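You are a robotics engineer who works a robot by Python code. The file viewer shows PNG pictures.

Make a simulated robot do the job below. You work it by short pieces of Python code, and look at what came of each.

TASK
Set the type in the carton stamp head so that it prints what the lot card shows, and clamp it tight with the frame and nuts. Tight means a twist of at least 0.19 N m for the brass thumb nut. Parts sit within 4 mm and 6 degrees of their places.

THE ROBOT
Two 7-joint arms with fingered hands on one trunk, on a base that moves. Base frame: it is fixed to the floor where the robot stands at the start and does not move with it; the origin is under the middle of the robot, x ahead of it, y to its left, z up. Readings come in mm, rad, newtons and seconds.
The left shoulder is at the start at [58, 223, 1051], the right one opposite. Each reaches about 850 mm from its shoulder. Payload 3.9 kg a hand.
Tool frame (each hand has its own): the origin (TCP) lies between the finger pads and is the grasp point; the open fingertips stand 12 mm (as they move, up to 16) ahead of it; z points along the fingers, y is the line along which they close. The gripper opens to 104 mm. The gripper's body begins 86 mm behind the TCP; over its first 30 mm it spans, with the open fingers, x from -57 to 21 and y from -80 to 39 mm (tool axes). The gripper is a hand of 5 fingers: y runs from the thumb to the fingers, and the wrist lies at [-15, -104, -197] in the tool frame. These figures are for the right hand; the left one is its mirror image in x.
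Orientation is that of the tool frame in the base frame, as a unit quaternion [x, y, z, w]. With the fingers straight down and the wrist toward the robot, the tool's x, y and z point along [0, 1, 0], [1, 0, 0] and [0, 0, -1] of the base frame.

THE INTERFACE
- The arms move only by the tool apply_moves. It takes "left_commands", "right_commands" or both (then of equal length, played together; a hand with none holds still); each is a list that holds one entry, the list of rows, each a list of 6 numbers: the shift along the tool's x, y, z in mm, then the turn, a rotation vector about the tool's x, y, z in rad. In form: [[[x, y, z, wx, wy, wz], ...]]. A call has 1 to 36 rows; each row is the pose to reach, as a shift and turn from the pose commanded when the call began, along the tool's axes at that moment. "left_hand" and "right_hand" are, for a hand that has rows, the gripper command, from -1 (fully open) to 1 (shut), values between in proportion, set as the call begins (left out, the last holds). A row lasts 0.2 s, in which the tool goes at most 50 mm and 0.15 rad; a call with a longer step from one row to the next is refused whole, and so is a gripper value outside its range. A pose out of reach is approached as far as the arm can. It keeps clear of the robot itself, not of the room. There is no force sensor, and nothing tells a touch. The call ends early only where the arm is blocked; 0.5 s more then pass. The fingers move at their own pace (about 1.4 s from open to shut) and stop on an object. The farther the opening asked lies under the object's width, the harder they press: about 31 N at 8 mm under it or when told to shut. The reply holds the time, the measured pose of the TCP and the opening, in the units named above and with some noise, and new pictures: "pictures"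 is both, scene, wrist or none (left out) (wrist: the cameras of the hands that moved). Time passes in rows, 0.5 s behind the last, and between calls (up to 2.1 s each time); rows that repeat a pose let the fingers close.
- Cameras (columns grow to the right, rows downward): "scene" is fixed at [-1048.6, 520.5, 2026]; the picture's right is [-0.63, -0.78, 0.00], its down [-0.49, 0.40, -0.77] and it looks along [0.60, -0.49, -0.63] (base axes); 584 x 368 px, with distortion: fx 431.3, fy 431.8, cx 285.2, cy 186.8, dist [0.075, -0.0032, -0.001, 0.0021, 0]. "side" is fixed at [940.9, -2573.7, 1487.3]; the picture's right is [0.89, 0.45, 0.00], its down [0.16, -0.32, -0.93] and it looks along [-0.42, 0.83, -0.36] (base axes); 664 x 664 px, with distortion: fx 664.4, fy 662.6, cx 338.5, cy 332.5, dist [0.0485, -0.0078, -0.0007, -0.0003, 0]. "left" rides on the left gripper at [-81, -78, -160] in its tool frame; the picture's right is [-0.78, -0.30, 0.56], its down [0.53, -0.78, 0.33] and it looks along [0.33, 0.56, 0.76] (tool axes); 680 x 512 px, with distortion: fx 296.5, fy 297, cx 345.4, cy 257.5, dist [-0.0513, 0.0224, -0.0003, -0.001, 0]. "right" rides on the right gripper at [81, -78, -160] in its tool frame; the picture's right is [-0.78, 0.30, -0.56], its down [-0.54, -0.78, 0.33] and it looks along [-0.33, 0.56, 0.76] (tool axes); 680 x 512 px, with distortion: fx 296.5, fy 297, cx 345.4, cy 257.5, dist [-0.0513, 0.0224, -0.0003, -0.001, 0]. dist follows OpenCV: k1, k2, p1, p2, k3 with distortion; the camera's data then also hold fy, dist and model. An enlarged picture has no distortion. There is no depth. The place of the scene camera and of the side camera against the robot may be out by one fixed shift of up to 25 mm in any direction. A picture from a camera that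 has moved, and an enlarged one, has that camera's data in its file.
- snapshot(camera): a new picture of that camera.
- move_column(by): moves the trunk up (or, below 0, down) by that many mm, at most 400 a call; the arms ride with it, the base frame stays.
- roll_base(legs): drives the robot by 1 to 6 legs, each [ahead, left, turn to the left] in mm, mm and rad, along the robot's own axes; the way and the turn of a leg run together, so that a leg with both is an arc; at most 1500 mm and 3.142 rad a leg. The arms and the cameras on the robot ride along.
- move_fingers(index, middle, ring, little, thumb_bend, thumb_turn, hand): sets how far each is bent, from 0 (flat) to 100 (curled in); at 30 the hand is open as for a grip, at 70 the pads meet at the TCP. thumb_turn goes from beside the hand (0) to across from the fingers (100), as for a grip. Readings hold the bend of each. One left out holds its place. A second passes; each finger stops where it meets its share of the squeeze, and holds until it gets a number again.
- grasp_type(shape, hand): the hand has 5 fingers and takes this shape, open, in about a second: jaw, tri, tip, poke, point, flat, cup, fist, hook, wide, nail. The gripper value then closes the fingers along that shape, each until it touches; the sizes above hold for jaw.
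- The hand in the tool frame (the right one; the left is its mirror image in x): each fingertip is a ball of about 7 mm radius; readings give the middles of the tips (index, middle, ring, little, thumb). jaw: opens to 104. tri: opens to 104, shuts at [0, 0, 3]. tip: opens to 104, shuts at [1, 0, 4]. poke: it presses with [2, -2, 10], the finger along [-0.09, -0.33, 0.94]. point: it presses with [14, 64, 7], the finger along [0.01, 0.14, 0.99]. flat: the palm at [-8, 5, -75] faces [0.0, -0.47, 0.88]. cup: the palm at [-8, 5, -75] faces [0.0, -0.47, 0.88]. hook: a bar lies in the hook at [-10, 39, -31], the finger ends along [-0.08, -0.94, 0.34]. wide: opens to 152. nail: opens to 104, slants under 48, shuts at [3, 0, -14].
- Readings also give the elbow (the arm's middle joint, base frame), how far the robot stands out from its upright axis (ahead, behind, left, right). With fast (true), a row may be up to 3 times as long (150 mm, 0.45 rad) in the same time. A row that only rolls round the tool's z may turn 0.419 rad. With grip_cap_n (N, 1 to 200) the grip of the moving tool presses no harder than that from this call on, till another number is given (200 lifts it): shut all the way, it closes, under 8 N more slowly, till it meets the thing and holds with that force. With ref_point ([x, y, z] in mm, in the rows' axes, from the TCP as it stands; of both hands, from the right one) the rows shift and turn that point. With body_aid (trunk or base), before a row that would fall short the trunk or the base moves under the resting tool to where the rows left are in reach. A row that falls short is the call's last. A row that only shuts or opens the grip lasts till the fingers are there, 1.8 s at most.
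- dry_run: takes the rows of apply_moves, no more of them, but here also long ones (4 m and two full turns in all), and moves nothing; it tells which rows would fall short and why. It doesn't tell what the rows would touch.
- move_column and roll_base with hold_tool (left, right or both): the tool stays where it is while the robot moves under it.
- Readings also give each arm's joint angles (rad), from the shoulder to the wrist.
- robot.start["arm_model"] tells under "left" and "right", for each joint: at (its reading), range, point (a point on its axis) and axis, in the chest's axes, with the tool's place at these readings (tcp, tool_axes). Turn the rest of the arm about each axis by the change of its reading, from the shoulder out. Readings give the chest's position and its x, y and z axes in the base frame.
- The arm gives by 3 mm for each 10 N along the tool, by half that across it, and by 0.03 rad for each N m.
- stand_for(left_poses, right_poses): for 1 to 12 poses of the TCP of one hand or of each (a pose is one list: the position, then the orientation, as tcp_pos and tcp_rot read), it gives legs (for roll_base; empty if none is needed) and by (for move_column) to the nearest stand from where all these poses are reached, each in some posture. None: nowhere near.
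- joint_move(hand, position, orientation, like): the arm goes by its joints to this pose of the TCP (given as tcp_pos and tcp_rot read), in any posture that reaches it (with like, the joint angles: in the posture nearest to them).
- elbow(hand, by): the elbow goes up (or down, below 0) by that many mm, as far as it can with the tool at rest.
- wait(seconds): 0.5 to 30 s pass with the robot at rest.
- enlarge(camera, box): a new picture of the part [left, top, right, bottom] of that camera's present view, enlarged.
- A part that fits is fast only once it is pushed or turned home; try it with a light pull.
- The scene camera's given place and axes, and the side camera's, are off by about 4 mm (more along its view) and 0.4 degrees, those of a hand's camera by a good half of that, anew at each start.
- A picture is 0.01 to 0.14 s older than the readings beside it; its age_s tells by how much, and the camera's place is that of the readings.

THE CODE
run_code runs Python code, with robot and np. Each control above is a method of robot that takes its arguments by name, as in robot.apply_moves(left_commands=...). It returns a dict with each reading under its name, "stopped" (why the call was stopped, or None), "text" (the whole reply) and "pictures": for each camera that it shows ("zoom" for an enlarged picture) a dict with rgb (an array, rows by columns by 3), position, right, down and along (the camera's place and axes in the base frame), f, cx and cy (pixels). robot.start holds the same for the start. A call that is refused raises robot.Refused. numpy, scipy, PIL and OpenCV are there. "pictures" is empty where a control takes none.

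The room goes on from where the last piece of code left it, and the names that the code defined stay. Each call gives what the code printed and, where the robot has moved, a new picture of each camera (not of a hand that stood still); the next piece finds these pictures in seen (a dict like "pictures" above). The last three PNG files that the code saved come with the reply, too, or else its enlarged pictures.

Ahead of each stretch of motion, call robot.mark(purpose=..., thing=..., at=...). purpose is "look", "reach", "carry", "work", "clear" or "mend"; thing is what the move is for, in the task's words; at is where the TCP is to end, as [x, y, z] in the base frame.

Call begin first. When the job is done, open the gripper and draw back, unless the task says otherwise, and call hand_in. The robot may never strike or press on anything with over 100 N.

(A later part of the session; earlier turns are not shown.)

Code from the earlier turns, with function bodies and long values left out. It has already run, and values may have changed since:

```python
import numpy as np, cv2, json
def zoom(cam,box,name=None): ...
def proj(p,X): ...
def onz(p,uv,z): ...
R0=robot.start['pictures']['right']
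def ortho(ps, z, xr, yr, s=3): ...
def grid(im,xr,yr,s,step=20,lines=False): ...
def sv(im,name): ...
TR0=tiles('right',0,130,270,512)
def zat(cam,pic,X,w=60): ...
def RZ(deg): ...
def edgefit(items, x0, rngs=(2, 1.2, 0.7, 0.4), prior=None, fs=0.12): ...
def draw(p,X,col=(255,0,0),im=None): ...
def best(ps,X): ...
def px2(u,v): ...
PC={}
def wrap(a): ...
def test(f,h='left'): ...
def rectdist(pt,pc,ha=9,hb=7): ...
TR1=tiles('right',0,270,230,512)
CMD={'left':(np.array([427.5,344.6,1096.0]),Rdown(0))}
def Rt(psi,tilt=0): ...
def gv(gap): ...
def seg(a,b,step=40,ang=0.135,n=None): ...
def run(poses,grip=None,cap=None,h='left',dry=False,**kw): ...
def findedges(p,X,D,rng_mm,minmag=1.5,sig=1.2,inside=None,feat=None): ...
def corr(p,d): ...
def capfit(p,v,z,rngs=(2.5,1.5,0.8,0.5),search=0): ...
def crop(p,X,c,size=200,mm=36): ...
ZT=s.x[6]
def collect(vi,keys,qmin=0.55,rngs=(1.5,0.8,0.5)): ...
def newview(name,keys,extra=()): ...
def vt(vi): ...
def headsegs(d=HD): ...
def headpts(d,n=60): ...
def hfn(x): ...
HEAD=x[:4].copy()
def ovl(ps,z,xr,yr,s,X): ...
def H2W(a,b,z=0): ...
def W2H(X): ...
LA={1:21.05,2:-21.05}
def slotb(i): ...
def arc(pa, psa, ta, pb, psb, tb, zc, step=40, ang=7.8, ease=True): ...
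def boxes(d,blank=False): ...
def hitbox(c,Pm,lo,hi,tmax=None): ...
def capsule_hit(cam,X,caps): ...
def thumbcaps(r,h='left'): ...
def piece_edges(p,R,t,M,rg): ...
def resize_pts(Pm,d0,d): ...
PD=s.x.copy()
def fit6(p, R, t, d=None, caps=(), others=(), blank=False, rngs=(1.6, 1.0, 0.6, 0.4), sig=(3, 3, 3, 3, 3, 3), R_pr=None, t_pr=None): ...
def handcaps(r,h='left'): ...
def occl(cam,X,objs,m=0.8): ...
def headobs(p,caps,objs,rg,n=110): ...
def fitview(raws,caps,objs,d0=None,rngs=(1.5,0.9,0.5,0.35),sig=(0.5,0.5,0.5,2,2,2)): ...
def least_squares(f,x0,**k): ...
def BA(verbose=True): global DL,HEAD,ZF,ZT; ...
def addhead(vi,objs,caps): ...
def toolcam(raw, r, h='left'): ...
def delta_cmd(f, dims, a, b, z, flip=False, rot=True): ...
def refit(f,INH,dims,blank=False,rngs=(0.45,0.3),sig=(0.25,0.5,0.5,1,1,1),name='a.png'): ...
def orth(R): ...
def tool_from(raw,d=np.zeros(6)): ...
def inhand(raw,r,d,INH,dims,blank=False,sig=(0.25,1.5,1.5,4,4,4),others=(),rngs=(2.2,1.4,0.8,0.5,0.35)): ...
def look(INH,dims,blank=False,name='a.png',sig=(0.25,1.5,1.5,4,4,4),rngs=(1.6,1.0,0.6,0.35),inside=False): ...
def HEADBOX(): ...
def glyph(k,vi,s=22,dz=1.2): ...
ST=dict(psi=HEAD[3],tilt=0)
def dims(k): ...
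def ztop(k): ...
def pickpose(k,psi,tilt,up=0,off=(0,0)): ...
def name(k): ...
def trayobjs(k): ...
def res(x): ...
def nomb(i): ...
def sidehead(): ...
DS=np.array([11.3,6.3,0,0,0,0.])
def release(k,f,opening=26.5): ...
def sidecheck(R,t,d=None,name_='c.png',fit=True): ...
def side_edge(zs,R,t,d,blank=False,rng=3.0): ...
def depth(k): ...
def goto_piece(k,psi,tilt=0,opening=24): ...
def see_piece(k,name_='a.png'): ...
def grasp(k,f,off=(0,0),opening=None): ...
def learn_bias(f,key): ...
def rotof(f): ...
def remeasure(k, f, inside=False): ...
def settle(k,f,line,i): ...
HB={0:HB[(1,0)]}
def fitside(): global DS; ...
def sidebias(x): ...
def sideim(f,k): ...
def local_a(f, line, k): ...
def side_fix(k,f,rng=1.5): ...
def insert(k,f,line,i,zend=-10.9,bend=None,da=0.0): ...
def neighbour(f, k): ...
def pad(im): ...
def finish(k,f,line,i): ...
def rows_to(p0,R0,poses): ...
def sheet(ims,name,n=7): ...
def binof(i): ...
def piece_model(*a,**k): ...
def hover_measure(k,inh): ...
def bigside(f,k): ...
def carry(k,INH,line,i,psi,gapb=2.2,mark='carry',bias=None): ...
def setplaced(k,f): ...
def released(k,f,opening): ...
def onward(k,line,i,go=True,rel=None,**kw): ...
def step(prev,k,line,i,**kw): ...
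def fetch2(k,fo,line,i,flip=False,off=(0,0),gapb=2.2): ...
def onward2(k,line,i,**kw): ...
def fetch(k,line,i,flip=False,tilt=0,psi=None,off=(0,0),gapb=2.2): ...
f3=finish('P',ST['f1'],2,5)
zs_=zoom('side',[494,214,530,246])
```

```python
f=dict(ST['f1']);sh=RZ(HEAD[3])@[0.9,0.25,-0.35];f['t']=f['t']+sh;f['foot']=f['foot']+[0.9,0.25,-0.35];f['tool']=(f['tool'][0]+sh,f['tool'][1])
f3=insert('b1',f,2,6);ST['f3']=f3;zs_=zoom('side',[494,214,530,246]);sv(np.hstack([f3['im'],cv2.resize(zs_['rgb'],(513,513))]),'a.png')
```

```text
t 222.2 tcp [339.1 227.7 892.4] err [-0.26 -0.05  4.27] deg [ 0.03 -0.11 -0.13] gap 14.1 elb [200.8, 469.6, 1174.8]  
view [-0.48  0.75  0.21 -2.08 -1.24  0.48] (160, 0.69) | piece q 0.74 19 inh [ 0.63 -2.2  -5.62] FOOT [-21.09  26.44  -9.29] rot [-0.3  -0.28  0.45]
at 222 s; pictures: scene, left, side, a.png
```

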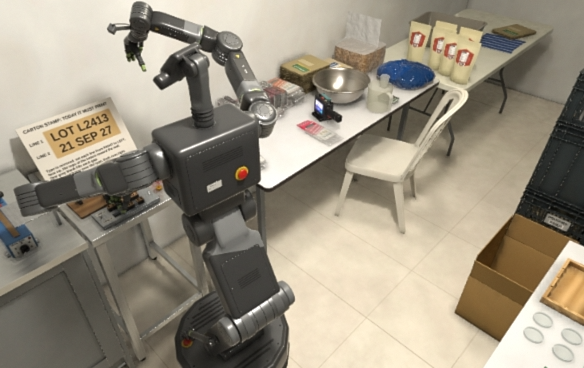

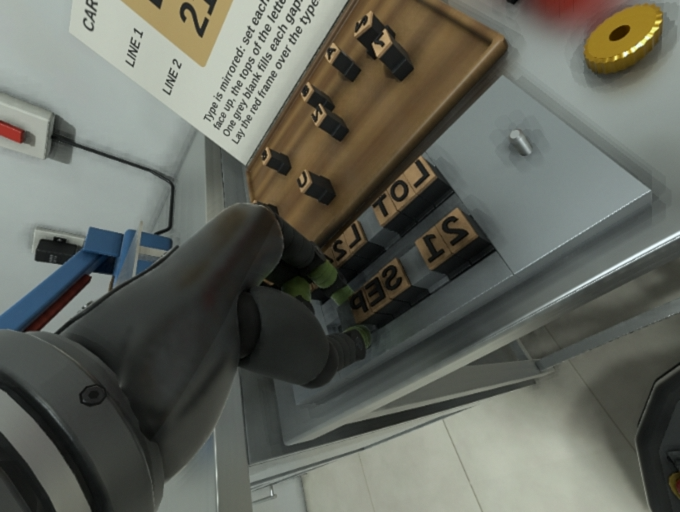

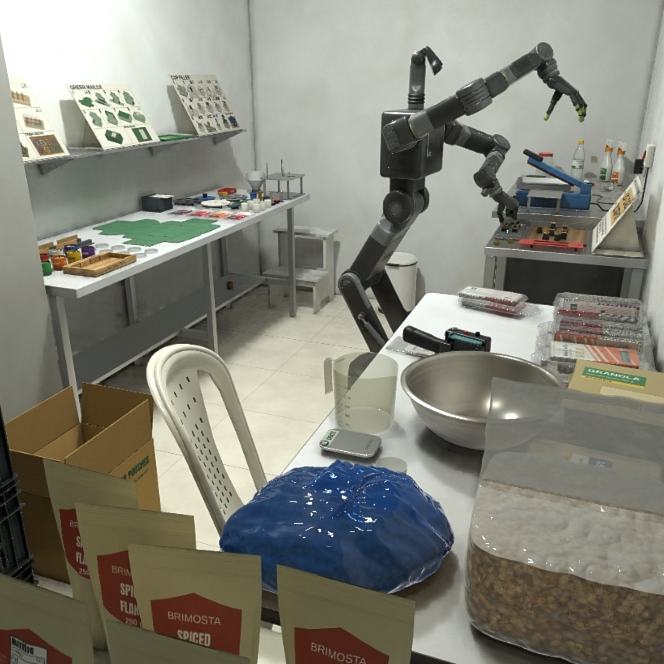

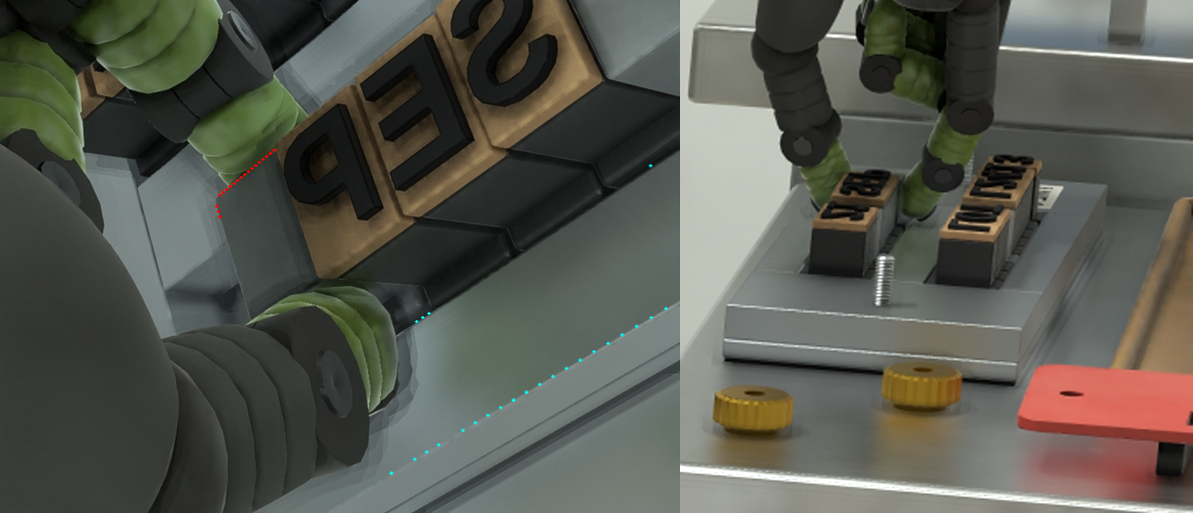

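```python
def depth(k): return 5.5 if k[0]=='b' else (5.0 if k=='2b' else 6.2)
for tl in(-7,-9,-11):
    p,R=pickpose('2b',PC['2b'][2],tl);c,Rc=CMD['left']
    print(tl,run([(c+[0,0,35],Rc)]+arc(c,ST['psi'],ST['tilt'],p,PC['2b'][2],tl,926)[1::2]+[(p+[0,0,25],R),(p+[8,0,-6],R)],dry=True)[:100])
```

```text
-7 every row is in reach
-9 every row is in reach
-11 every row is in reach
at 222 s; pictures: scene, side
```

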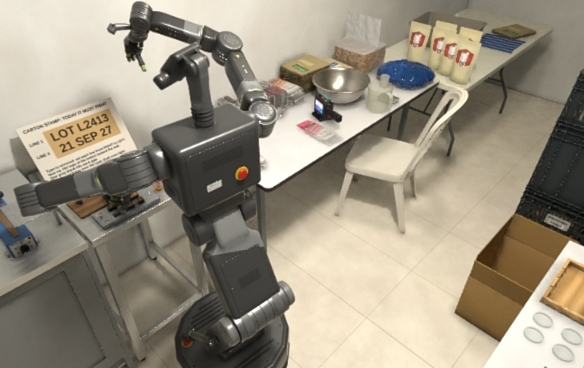

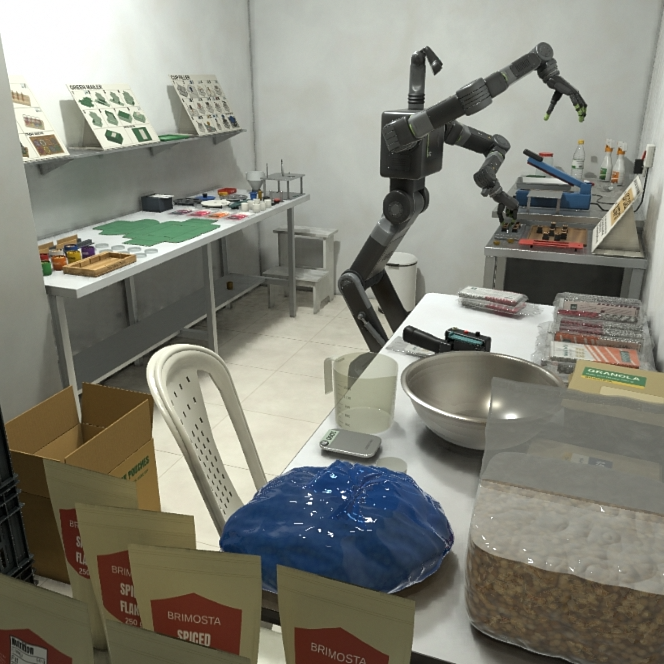

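```python
HB[0]=(np.array([-1.7,-1.2,2.4]),0)
step('b1','2b',2,7,tilt=-7,off=(0.8,1.5),gapb=2.8,go=False)
```

```text
t 223.5 tcp [339.1 227.6 892.2] err [-0.26 -0.15  4.07] deg [ 0.03 -0.11 -0.13] gap 26.4 elb [200.8, 469.6, 1174.8]  
free width 24.1
t 227.9 tcp [558.9 132.  921.8] err [ 0.43 -1.16  4.04] deg [-0.17 -0.04  0.05] gap 23.6 elb [317.2, 312.8, 1201.4]  
[[0.0, 19.7, 4.5], [0.0, -20.0, 2.2]]
see 2b dx [-0.35 -0.58 -0.01  0.02 -0.01 -0.  ] q 0.57 188
t 229.0 tcp [561.4 131.2 895.7] err [ 0.51 -1.55  3.44] deg [-0.21 -0.   -0.26] gap 23.6 elb [315.8, 293.7, 1183.5]  
[[0.0, 19.7, 4.5], [0.0, -20.0, 2.2]]
t 230.5 tcp [561.6 131.3 895.4] err [ 0.71 -1.45  3.14] deg [-0.21 -0.   -0.26] gap 14.1 elb [319.9, 294.4, 1183.9]  
[[-1.2, 11.9, 4.5], [-0.6, -15.3, 2.2]]
in hand [ 0.09 -1.28  0.25] x [-0.51  2.09 -2.64 -0.82  1.72 -2.03] q 0.76 lift -1.45
t 236.2 tcp [335.8 243.  914.6] err [-1.61 -0.84  1.93] deg [ 0.05  0.06 -0.34] gap 14.3 elb [166.2, 505.2, 1212.1]  
view [-0.26 -0.06  0.37 -0.98 -0.48 -0.87] (230, 0.62) | piece q 0.63 57 inh [-0.2  -1.44  0.73] FOOT [-21.6   43.21   4.48] rot [ 0.12  1.18 -0.16]
stage2 [-21.36  43.12   4.44] [-0.09  0.62 -0.21] side dz None None
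=> q 0.7 inh [-0.19 -1.49  0.77] FOOT [-21.36  43.12   4.44] rot [-0.09  0.62 -0.21] side after None
bias 0 (array([-1.56, -1.5 ,  2.89]), array([ 0.13,  0.17, -0.12]))
local [None, (-0.11, 0.02, 73)]
neighbour b1 [-20.65  27.34  15.23] q 0.65 37
HOLD
at 236 s; pictures: scene, left, side, a.png
```

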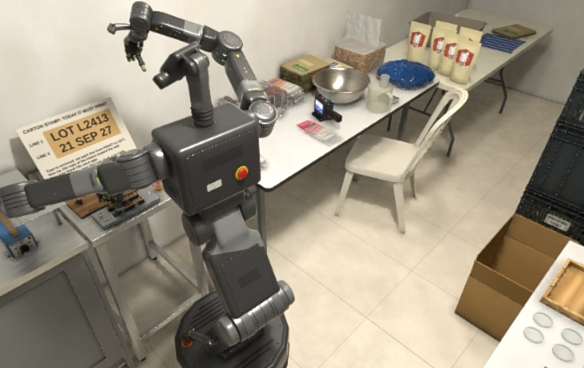

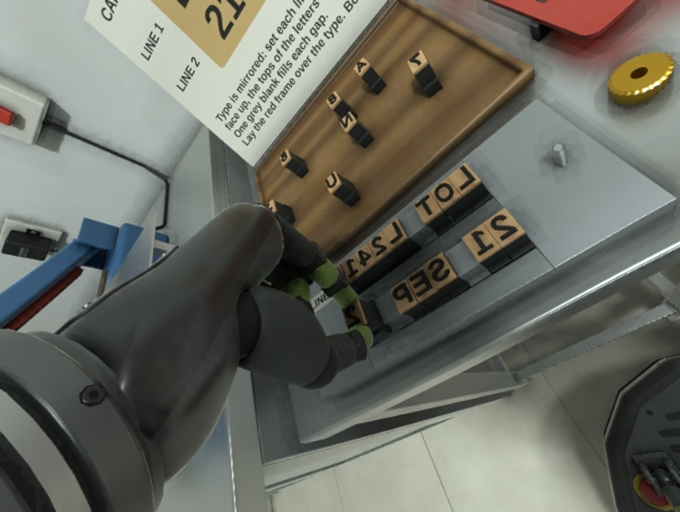

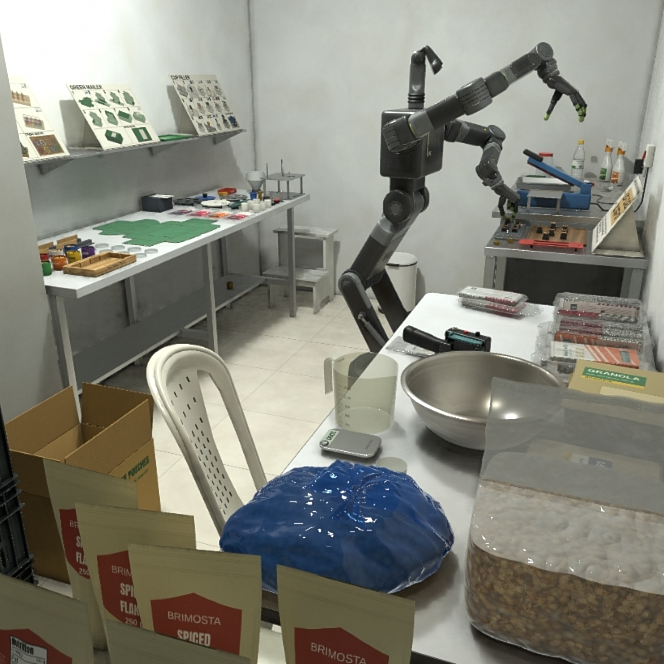

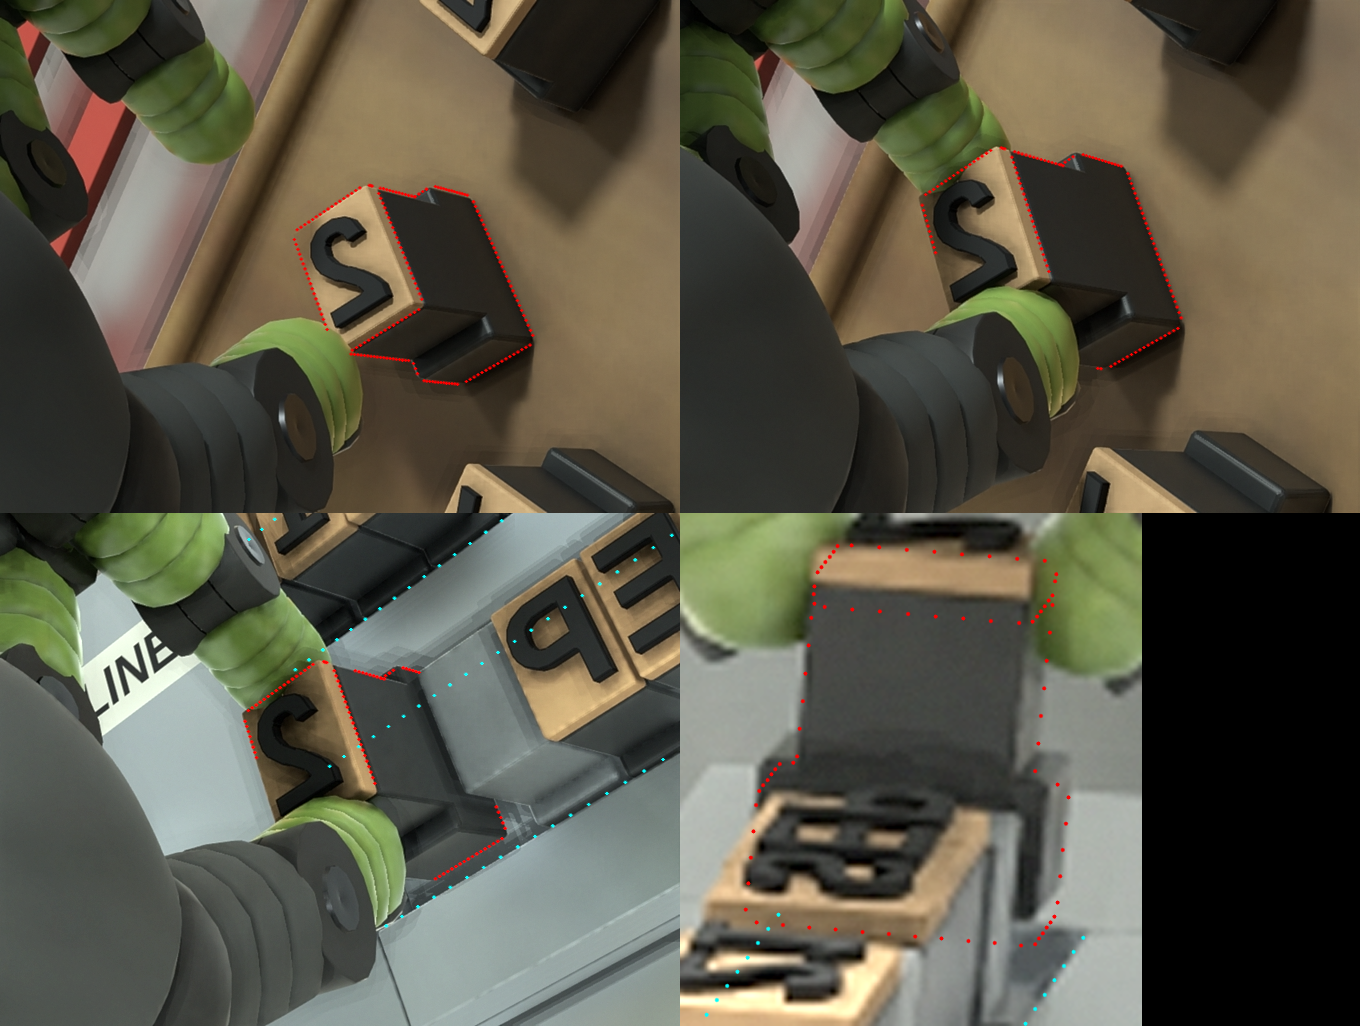

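```python
f=dict(ST['f1']);print(zoom('side',[494,210,536,246])['age_s'],f['raw'][0]['age_s'])
shl=np.array([-0.35,-0.6,1.6]);sh=RZ(HEAD[3])@shl;f['t']=f['t']+sh;f['foot']=f['foot']+shl;f['tool']=(f['tool'][0]+sh,f['tool'][1])
run([delta_cmd(f,PD,LA[2],binof(7)+0.2,2.6),delta_cmd(f,PD,LA[2],binof(7)+0.2,2.0)])
f2=remeasure('2b',ST['f1']);zs=zoom('side',[494,210,536,246]);print(zs['age_s'],side_edge(zs,f2['R'],f2['t']+[0,0,1.5],PD,rng=2.5),local_a(f2,2,'2b'))
sv(np.hstack([f2['im'],cv2.resize(bigside(f2,'2b'),(462,513))]),'a.png')
```

```text
0.117 0.048
t 236.9 tcp [338.9 241.9 910.4] err [ 1.12 -1.66  1.76] deg [-0.08  0.14  0.06] gap 14.3 elb [170.4, 502.4, 1203.2]  
view [ 0.15  0.46 -0.08 -2.17  0.56 -0.8 ] (224, 0.66) | piece q 0.71 79 inh [-0.16 -1.46  0.82] FOOT [-20.2   42.35  -1.11] rot [-0.15  0.17  0.19]
0.087 (None, None) [None, (0.0, 0.09, 85)]
at 237 s; pictures: scene, left, side, a.png
```

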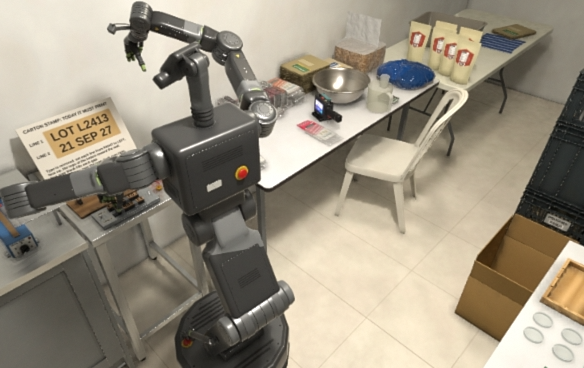

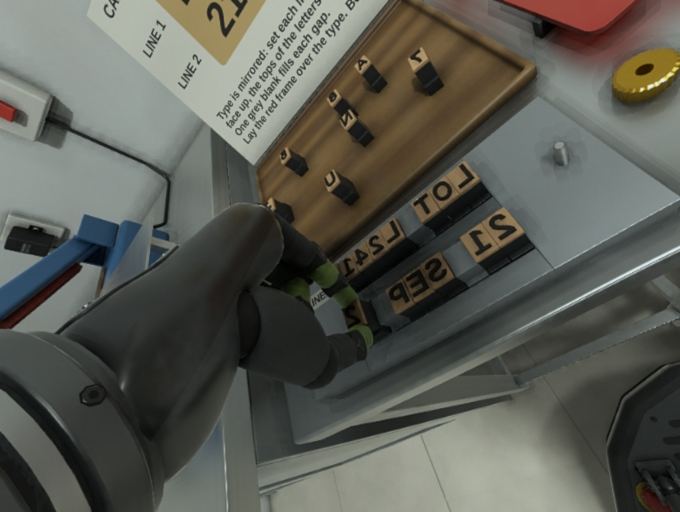

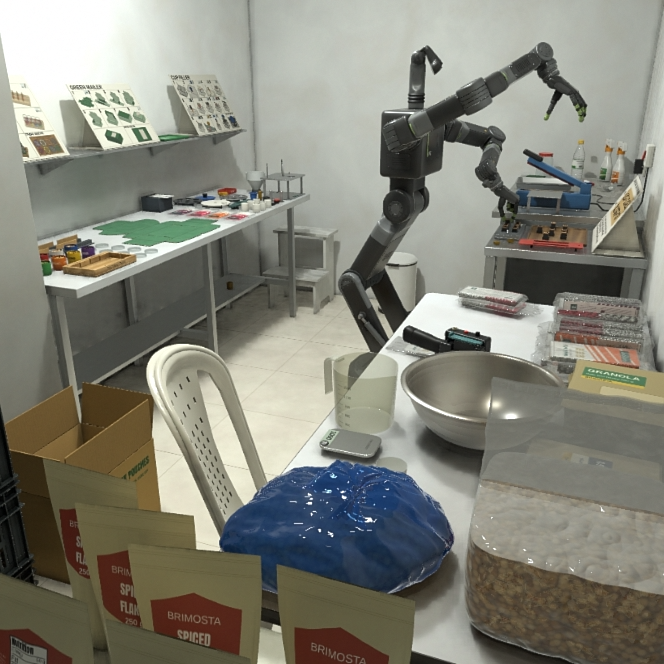

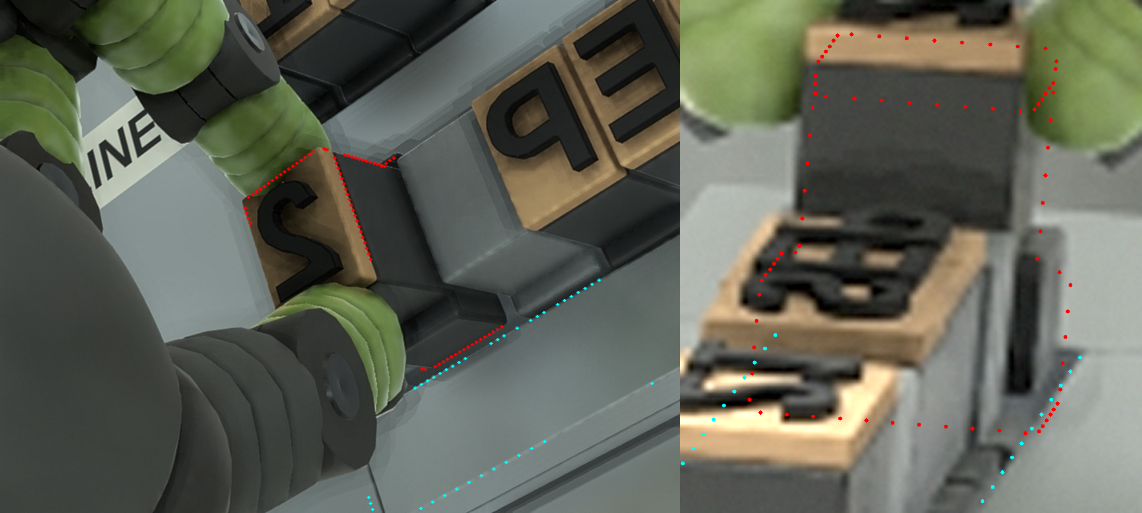

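```python
f=dict(f2);shl=np.array([-21.3,41.3,2.3])-f2['foot'];sh=RZ(HEAD[3])@shl;f['t']=f['t']+sh;f['foot']=f['foot']+shl;f['tool']=(f['tool'][0]+sh,f['tool'][1])
ST['lastb']=26.9
f3=insert('2b',f,2,7);zs_=zoom('side',[494,214,530,246]);sv(np.hstack([f3['im'],cv2.resize(bigside(f3,'2b'),(462,513))]),'a.png')
```

```text
t 238.2 tcp [337.4 241.9 895.6] err [-0.58 -1.18  0.15] deg [-0.24  0.3   0.18] gap 14.3 elb [170.6, 500.3, 1199.8]  
view [ 0.2   0.59 -0.46 -2.03  0.63 -1.09] (170, 0.67) | piece q 0.2 25 inh [ 0.23 -1.52  0.69] FOOT [-19.96  42.36 -13.66] rot [-0.18 -0.07  0.11]
at 238 s; pictures: scene, left, side, a.png
```

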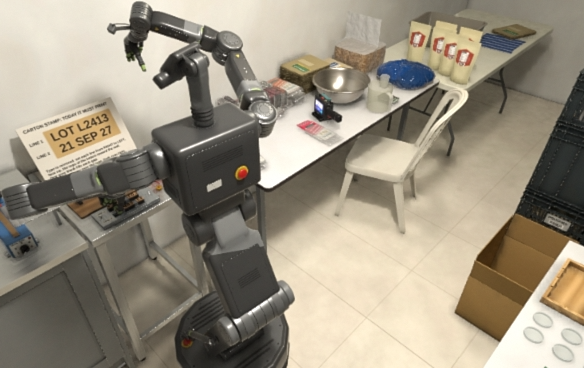

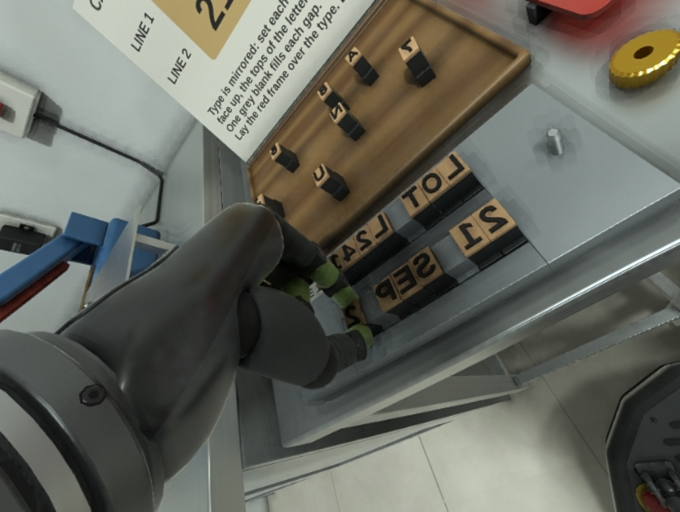

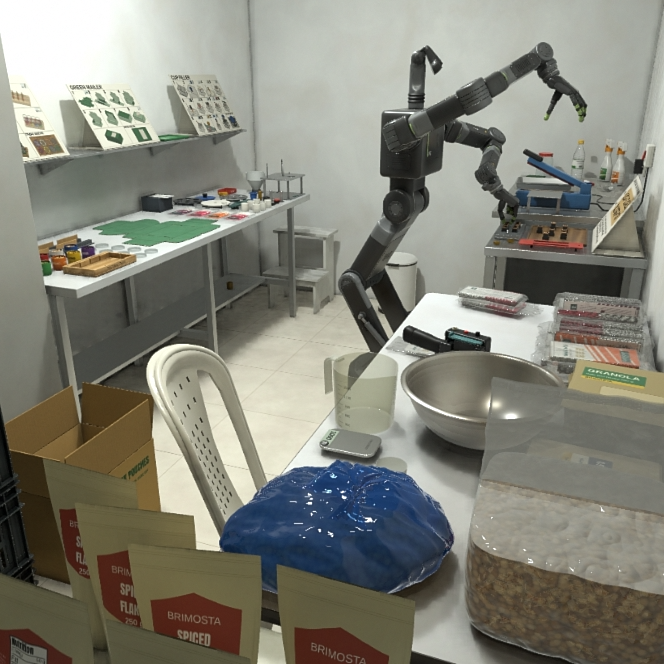

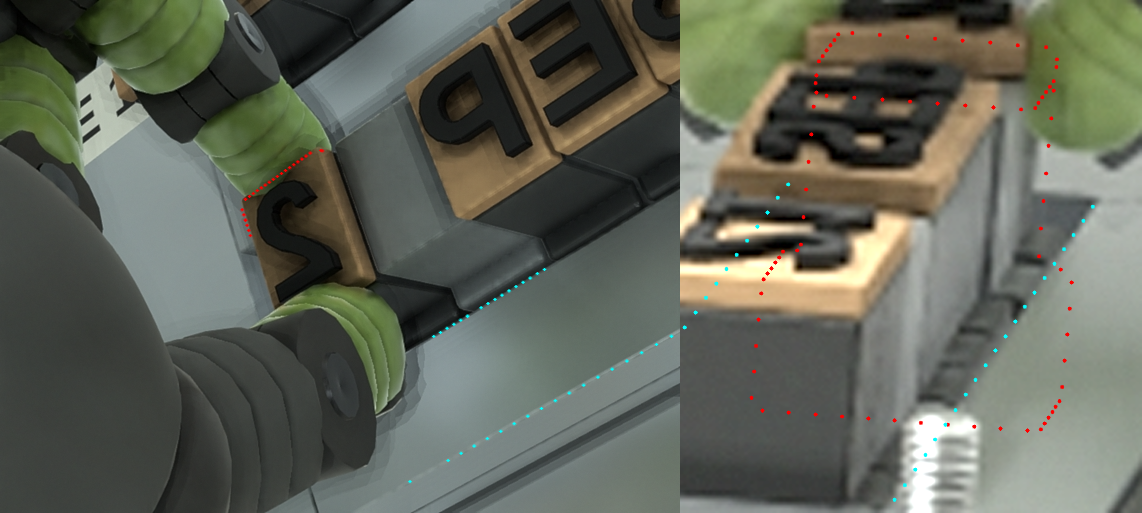

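```python
f3['foot']=np.array([-21,41.0,-10.6]);ST['f3']=f3
def side_edge2(zs,R,t,d,blank=False,rng=3.0):
    for o in(0,2.0):
        dz,q=_se(zs,R,t+[0,0,o],d,blank,rng)
        if dz is not None and q[0]<0.3 and q[1]>=10: return dz+o,q
    return None,None
_se=side_edge;side_edge=side_edge2
HB[0]=(np.array([-1.6,-1.3,2.2]),0)
step('2b','7',2,8,gapb=2.0,go=False)
```

```text
t 239.8 tcp [337.3 242.  895.4] err [-0.68 -1.08 -0.05] deg [-0.25  0.3   0.25] gap 23.3 elb [170.6, 500.3, 1199.8]  
free width 23.9
t 242.3 tcp [515.8 127.6 919.2] err [-0.58 -1.73  2.65] deg [-0.08  0.08 -0.04] gap 23.3 elb [271.7, 407.7, 1205.5]  
[[-0.2, 18.8, 3.8], [0.3, -19.6, 2.8]]
see 7 dx [-0.4  -0.87 -0.    0.01  0.   -0.08] q 0.82 154
t 243.4 tcp [516.4 129.7 892.8] err [ 0.06 -0.95  2.45] deg [-0.36  0.08 -0.04] gap 23.3 elb [271.1, 403.4, 1189.1]  
[[-0.2, 18.8, 3.8], [0.3, -19.6, 2.8]]
t 244.8 tcp [516.9 129.5 892.4] err [ 0.56 -1.15  2.05] deg [-0.36  0.08 -0.04] gap 16.7 elb [271.1, 403.4, 1189.1]  
[[-0.6, 11.9, 2.6], [0.4, -14.6, 2.1]]
in hand [ 0.68 -1.44 -4.02] x [-0.45  1.15 -1.41 -0.39  0.06 -1.7 ] q 0.83 lift -0.21
t 247.8 tcp [335.6 255.2 910.6] err [-0.51 -1.34  1.99] deg [ 0.11  0.14 -0.24] gap 16.6 elb [130.1, 522.8, 1217.1]  
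view [ 0.33  0.73  0.28 -3.59  1.2  -0.06] (244, 0.59) | piece q 0.73 52 inh [ 0.48 -1.3  -4.38] FOOT [-21.41  56.79   5.62] rot [ 0.56 -0.09 -1.03]
stage2 [-21.37  56.89   5.62] [ 0.77 -0.19 -0.36] side dz 1.0140097885846713 (0.04, 20)
=> q 0.79 inh [ 0.24 -1.61 -4.89] FOOT [-21.55  56.75   6.14] rot [ 0.95 -0.43 -0.12] side after (0.05, 18)
bias 0 (array([-2.07, -1.54,  2.95]), array([ 0.13,  0.34, -0.13]))
local [None, (-0.18, 0.07, 80)]
neighbour 2b [-21.38  41.54  18.52] q 0.79 104
HOLD
at 248 s; pictures: scene, left, side, a.png
```

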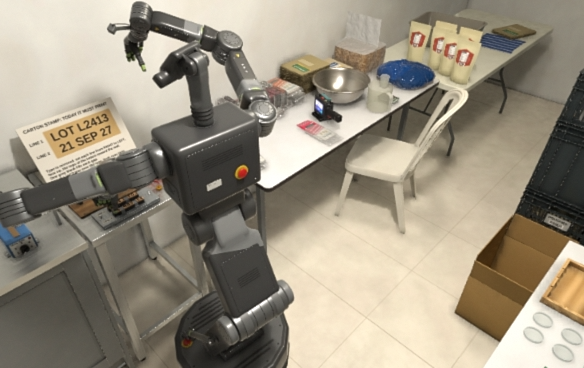

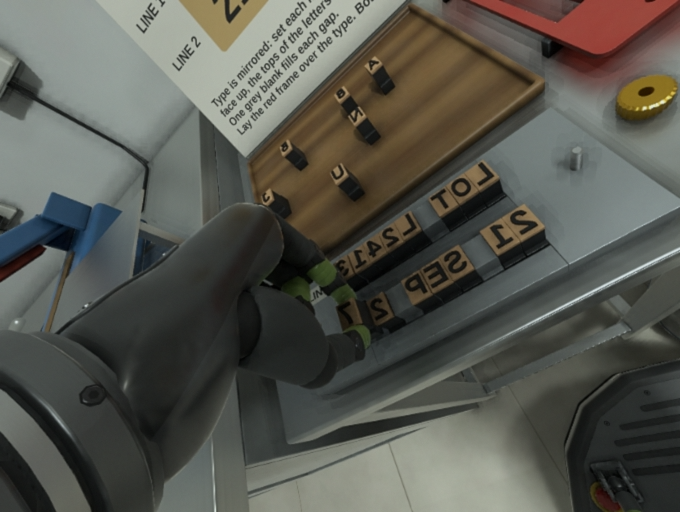

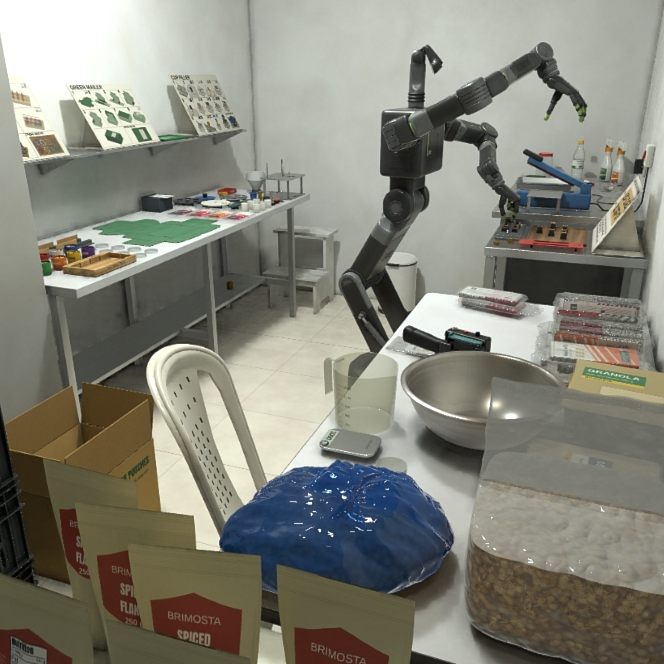

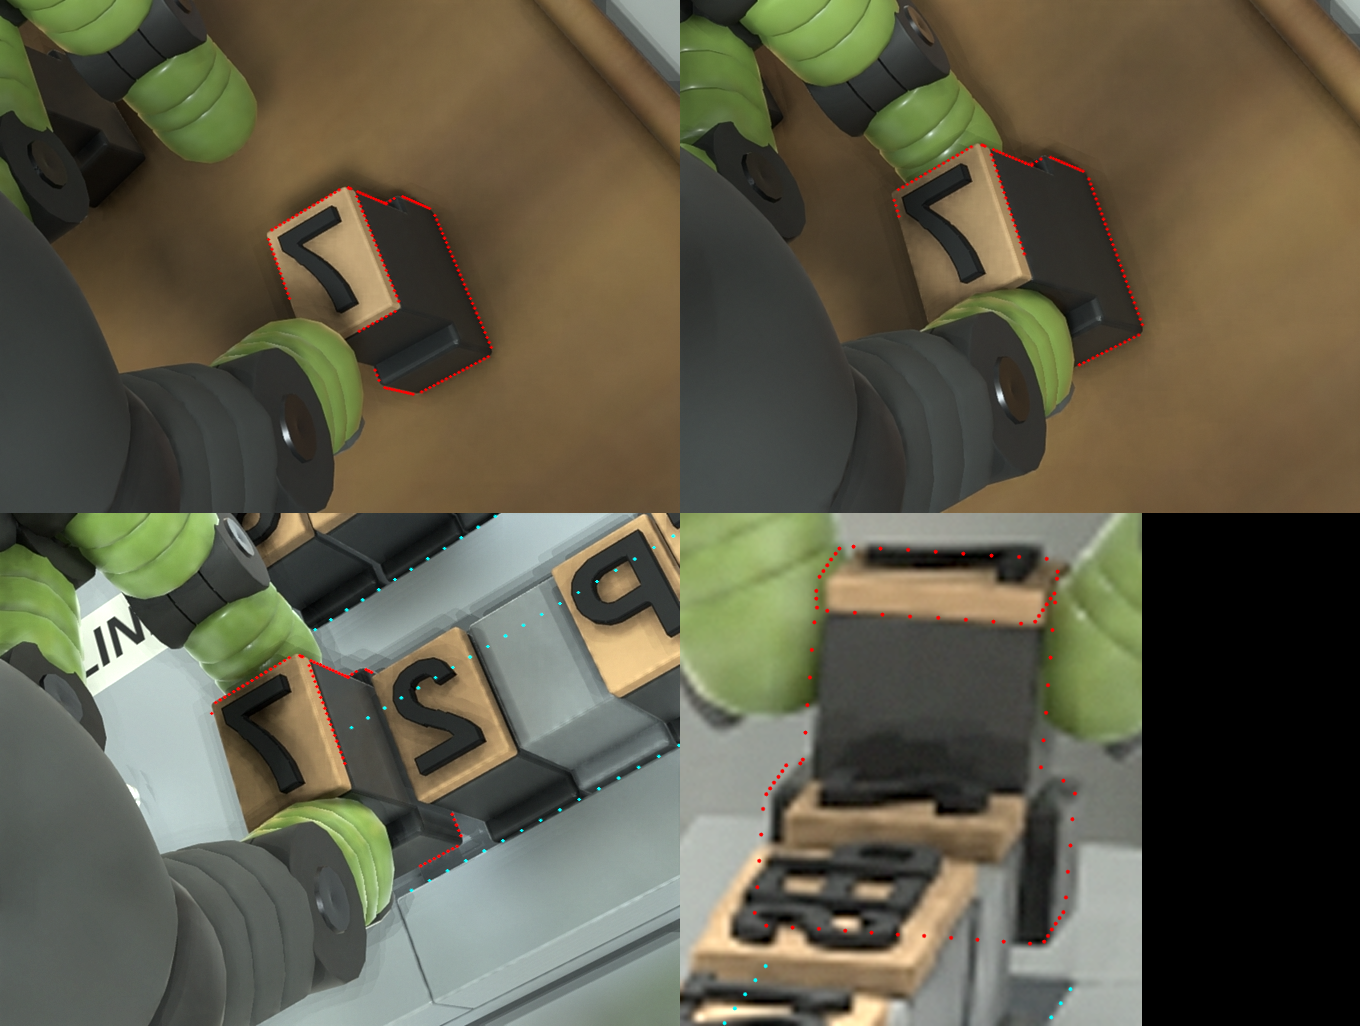

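```python
ST['lastb']=41.2
f3=insert('7',ST['f1'],2,8,bend=55.3,da=-0.3);ST['f3']=f3;sv(np.hstack([f3['im'],cv2.resize(bigside(f3,'7'),(462,513))]),'a.png')
zoom('side',[494,222,585,262],'b.png')
```

```text
t 249.0 tcp [334.3 254.6 894.4] err [-2.29 -0.94  2.83] deg [0.03 0.16 0.05] gap 16.6 elb [127.8, 522.3, 1211.1]  
view [ 0.14 -0.23  0.72 -0.47  0.56 -0.57] (157, 0.68) | piece q 0.43 23 inh [ 0.16 -1.59 -5.09] FOOT [-21.18  54.61 -11.35] rot [-0.09 -0.02 -0.24]
at 249 s; pictures: scene, left, side, a.png, b.png
```

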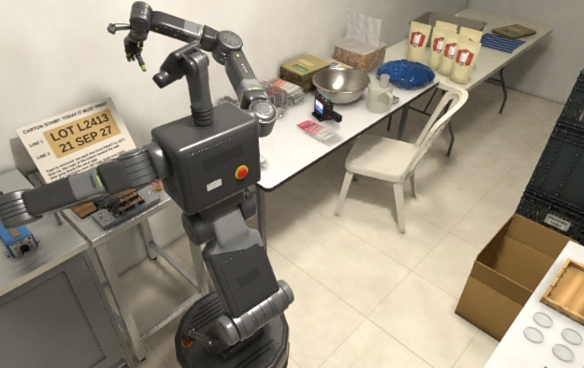

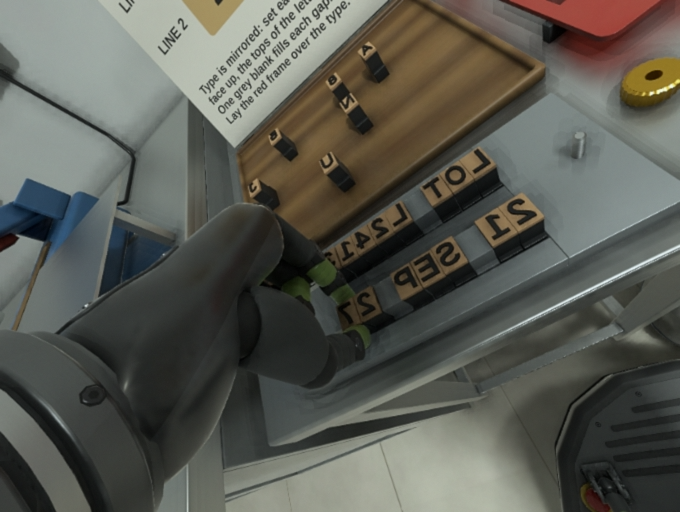

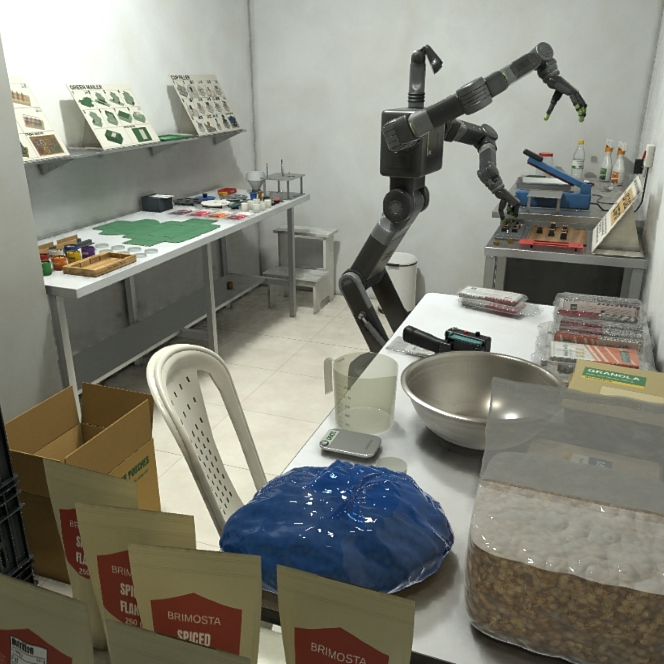

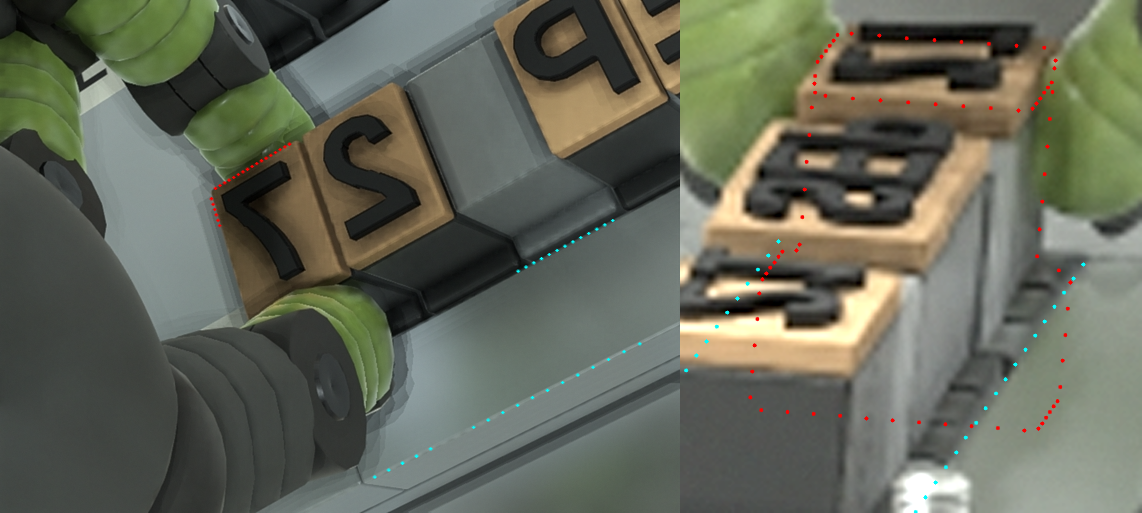

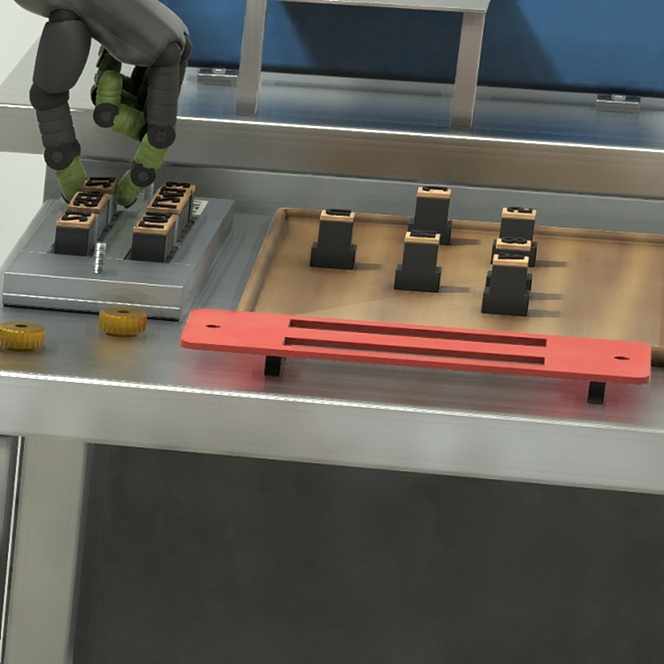

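```python
PC['L2old']=np.array([529.4,174.9,73.3])
def calib_right(T,keys,d0):
    d=np.array(d0,float)
    for rngs in[(3,2,1),(1,0.6),(0.6,0.4)]:
        O=[]
        for k in keys:
            raw=best(T,[*PC[k][:2],ZT]);u,w=proj(raw,[*PC[k][:2],ZT])[0]
            if not(40<u<640 and 40<w<470):continue
            f=capfit(corr(raw,d),PC[k],ZT,rngs)
            if f and f['q']>0.5:O.append((raw,k,f))
        def res(d): return np.concatenate([((proj(corr(raw,d),f['Pm']@RZ(PC[k][2]).T+[*PC[k][:2],ZT])-f['e'])*f['n']).sum(1)/f['sc']/0.3 for raw,k,f in O]+[d[:3]/2.5,d[3:]/4])
        s=least_squares(res,d,loss='soft_l1');d=s.x
    print(d,len(O),np.median(np.abs(s.fun))*0.3);return d
DR0=calib_right(TR0,['S','7','2b','1a','E','A','8','O'],np.zeros(6))
DR1=calib_right(TR1,['S','7','2b','1a','A','8','N','2c'],DR0)
RT0=[corr(p,DR0) for p in TR0];RT1=[corr(p,DR1) for p in TR1]
zf=zoom('side',[516,232,588,272]);zfc=corr(zf,DS)
xr=(320,700);yr=(-50,130)
sv(np.hstack([grid(ortho(RT0,880,xr,yr,3),xr,yr,3),grid(ortho(RT1,880,xr,yr,3),xr,yr,3)]),'a.png');sv(zf['rgb'],'b.png')
```

```text
[0. 0. 0. 0. 0. 0.] 0 0.0
[0. 0. 0. 0. 0. 0.] 0 0.0
at 249 s; pictures: a.png, b.png
```

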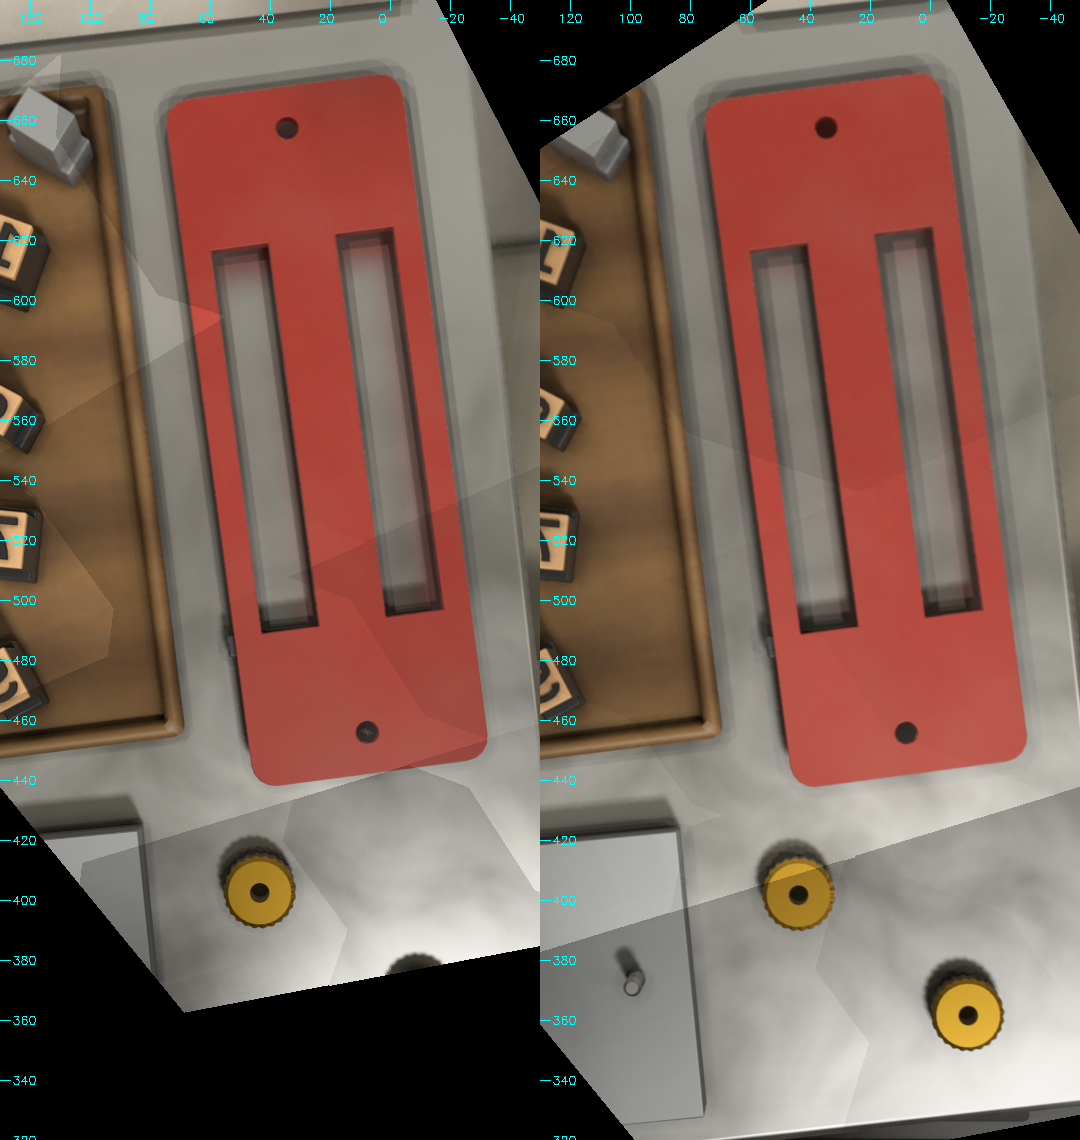

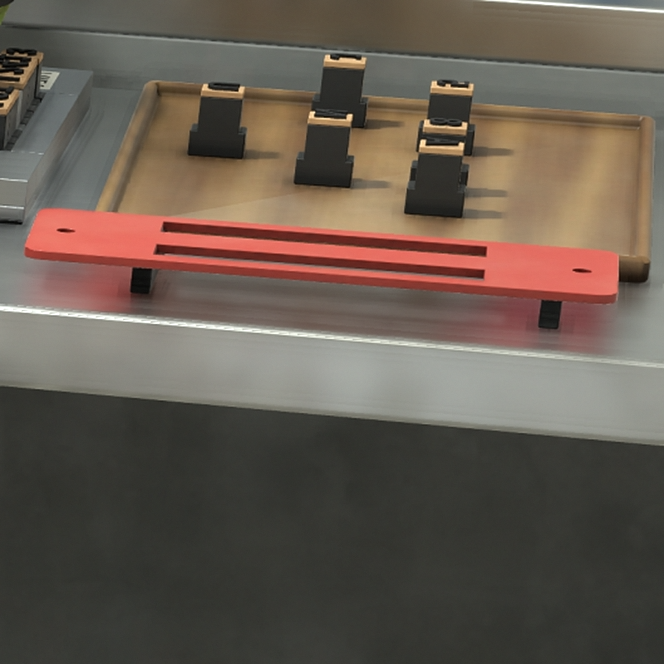

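```python
cen={'S':(1002,868),'7':(1011,679),'2b':(989,500),'1a':(1009,293),'E':(851,193),'A':(841,433),'8':(667,453),'O':(534,200)}
uv=proj(R0,[px2(*v)+[887] for v in cen.values()]);W=np.array([[*PC[k][:2],ZT] for k in cen])
s=least_squares(lambda d:np.r_[(onz(corr(R0,d),uv,ZT+0.7)-W)[:,:2].ravel()/0.5,d[:3]/2.5,d[3:]/4],np.zeros(6));print(s.x)
DR0=calib_right(TR0,list(cen),s.x);DR1=calib_right(TR1,['S','7','2b','1a','A','8','N','2c'],DR0)
RT0=[corr(p,DR0) for p in TR0];RT1=[corr(p,DR1) for p in TR1]
# frame: local a across, b along (as on the head)
FD=dict(fw=39.3,FL=116.5,si=11.4,so=30.6,sl=64.2,hb=101.8,hr=3.6)
def framepts(d,n=40,outer=True):
    fw,FL,si,so,sl,hb,hr=[d[k] for k in FD];S=[]
    for s_ in(1,-1):
        if outer: S+=[((s_*fw,-FL+9,0),(s_*fw,FL-9,0),(-s_,0,0)),((-fw+9,s_*FL,0),(fw-9,s_*FL,0),(0,-s_,0))]
        S+=[((s_*si,-sl,0),(s_*si,sl,0),(-s_,0,0)),((s_*so,-sl,0),(s_*so,sl,0),(s_,0,0))]
        for t_ in(1,-1): S+=[((s_*si,t_*sl,0),(s_*so,t_*sl,0),(0,t_,0))]
    Pm=[];Dm=[];N=[]
    for A,B,nn in S:
        A=np.array(A);B=np.array(B);m=n if np.linalg.norm(B-A)>40 else n//4
        for t in np.linspace(0.06,0.94,m):Pm.append(A+(B-A)*t);Dm.append((B-A)/np.linalg.norm(B-A));N.append(nn)
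    for s_ in(1,-1):
        for t in np.linspace(0,2*np.pi,24,endpoint=False):Pm.append([hr*np.cos(t),s_*hb+hr*np.sin(t),0]);Dm.append([-np.sin(t),np.cos(t),0]);N.append([np.cos(t),np.sin(t),0])
    return np.array(Pm),np.array(Dm),np.array(N,float)  # N points into the metal
def ffn(x):
    Pm,Dm,N=framepts(dict(zip(FD,x[4:])));R=RZ(x[3]);return Pm@R.T+x[:3],Dm@R.T
x0=np.r_[552.0,23.3,881,97.5,list(FD.values())]
ps=[p for p in RT0+RT1 if (lambda uv:((uv>0)&(uv<[680,513])).all(1).sum()>10)(proj(p,ffn(x0)[0]))]
x,q=edgefit([(p,ffn) for p in ps],x0,rngs=(2.5,1.5,0.9,0.6),prior=lambda x:[(x[2]-881)/3]);print(x,q)
im=draw(zfc,ffn(x)[0]);sv(cv2.resize(im[150:380],None,fx=2,fy=2),'b.png')
xr=(420,690);yr=(-50,100);sv(np.hstack([ovl(RT0,x[2],xr,yr,4,ffn(x)[0]),ovl(RT1,x[2],xr,yr,4,ffn(x)[0])]),'a.png');FX=x.copy()
```

```text
[-1.19  1.32 -3.53  0.73 -3.79 -0.6 ]
[-0.74  1.1  -3.37  0.71 -3.91 -1.69] 8 0.03395078664475241
[-0.39  1.43 -2.57  1.07 -3.4  -1.41] 8 0.04693253249536163
[553.3   23.39 880.27  97.71  39.88 115.76  11.32  30.63  64.5  101.87   3.64] {'n': 1266, 'med': 0.041, 'inl': 0.96}
at 249 s; pictures: b.png, a.png
```

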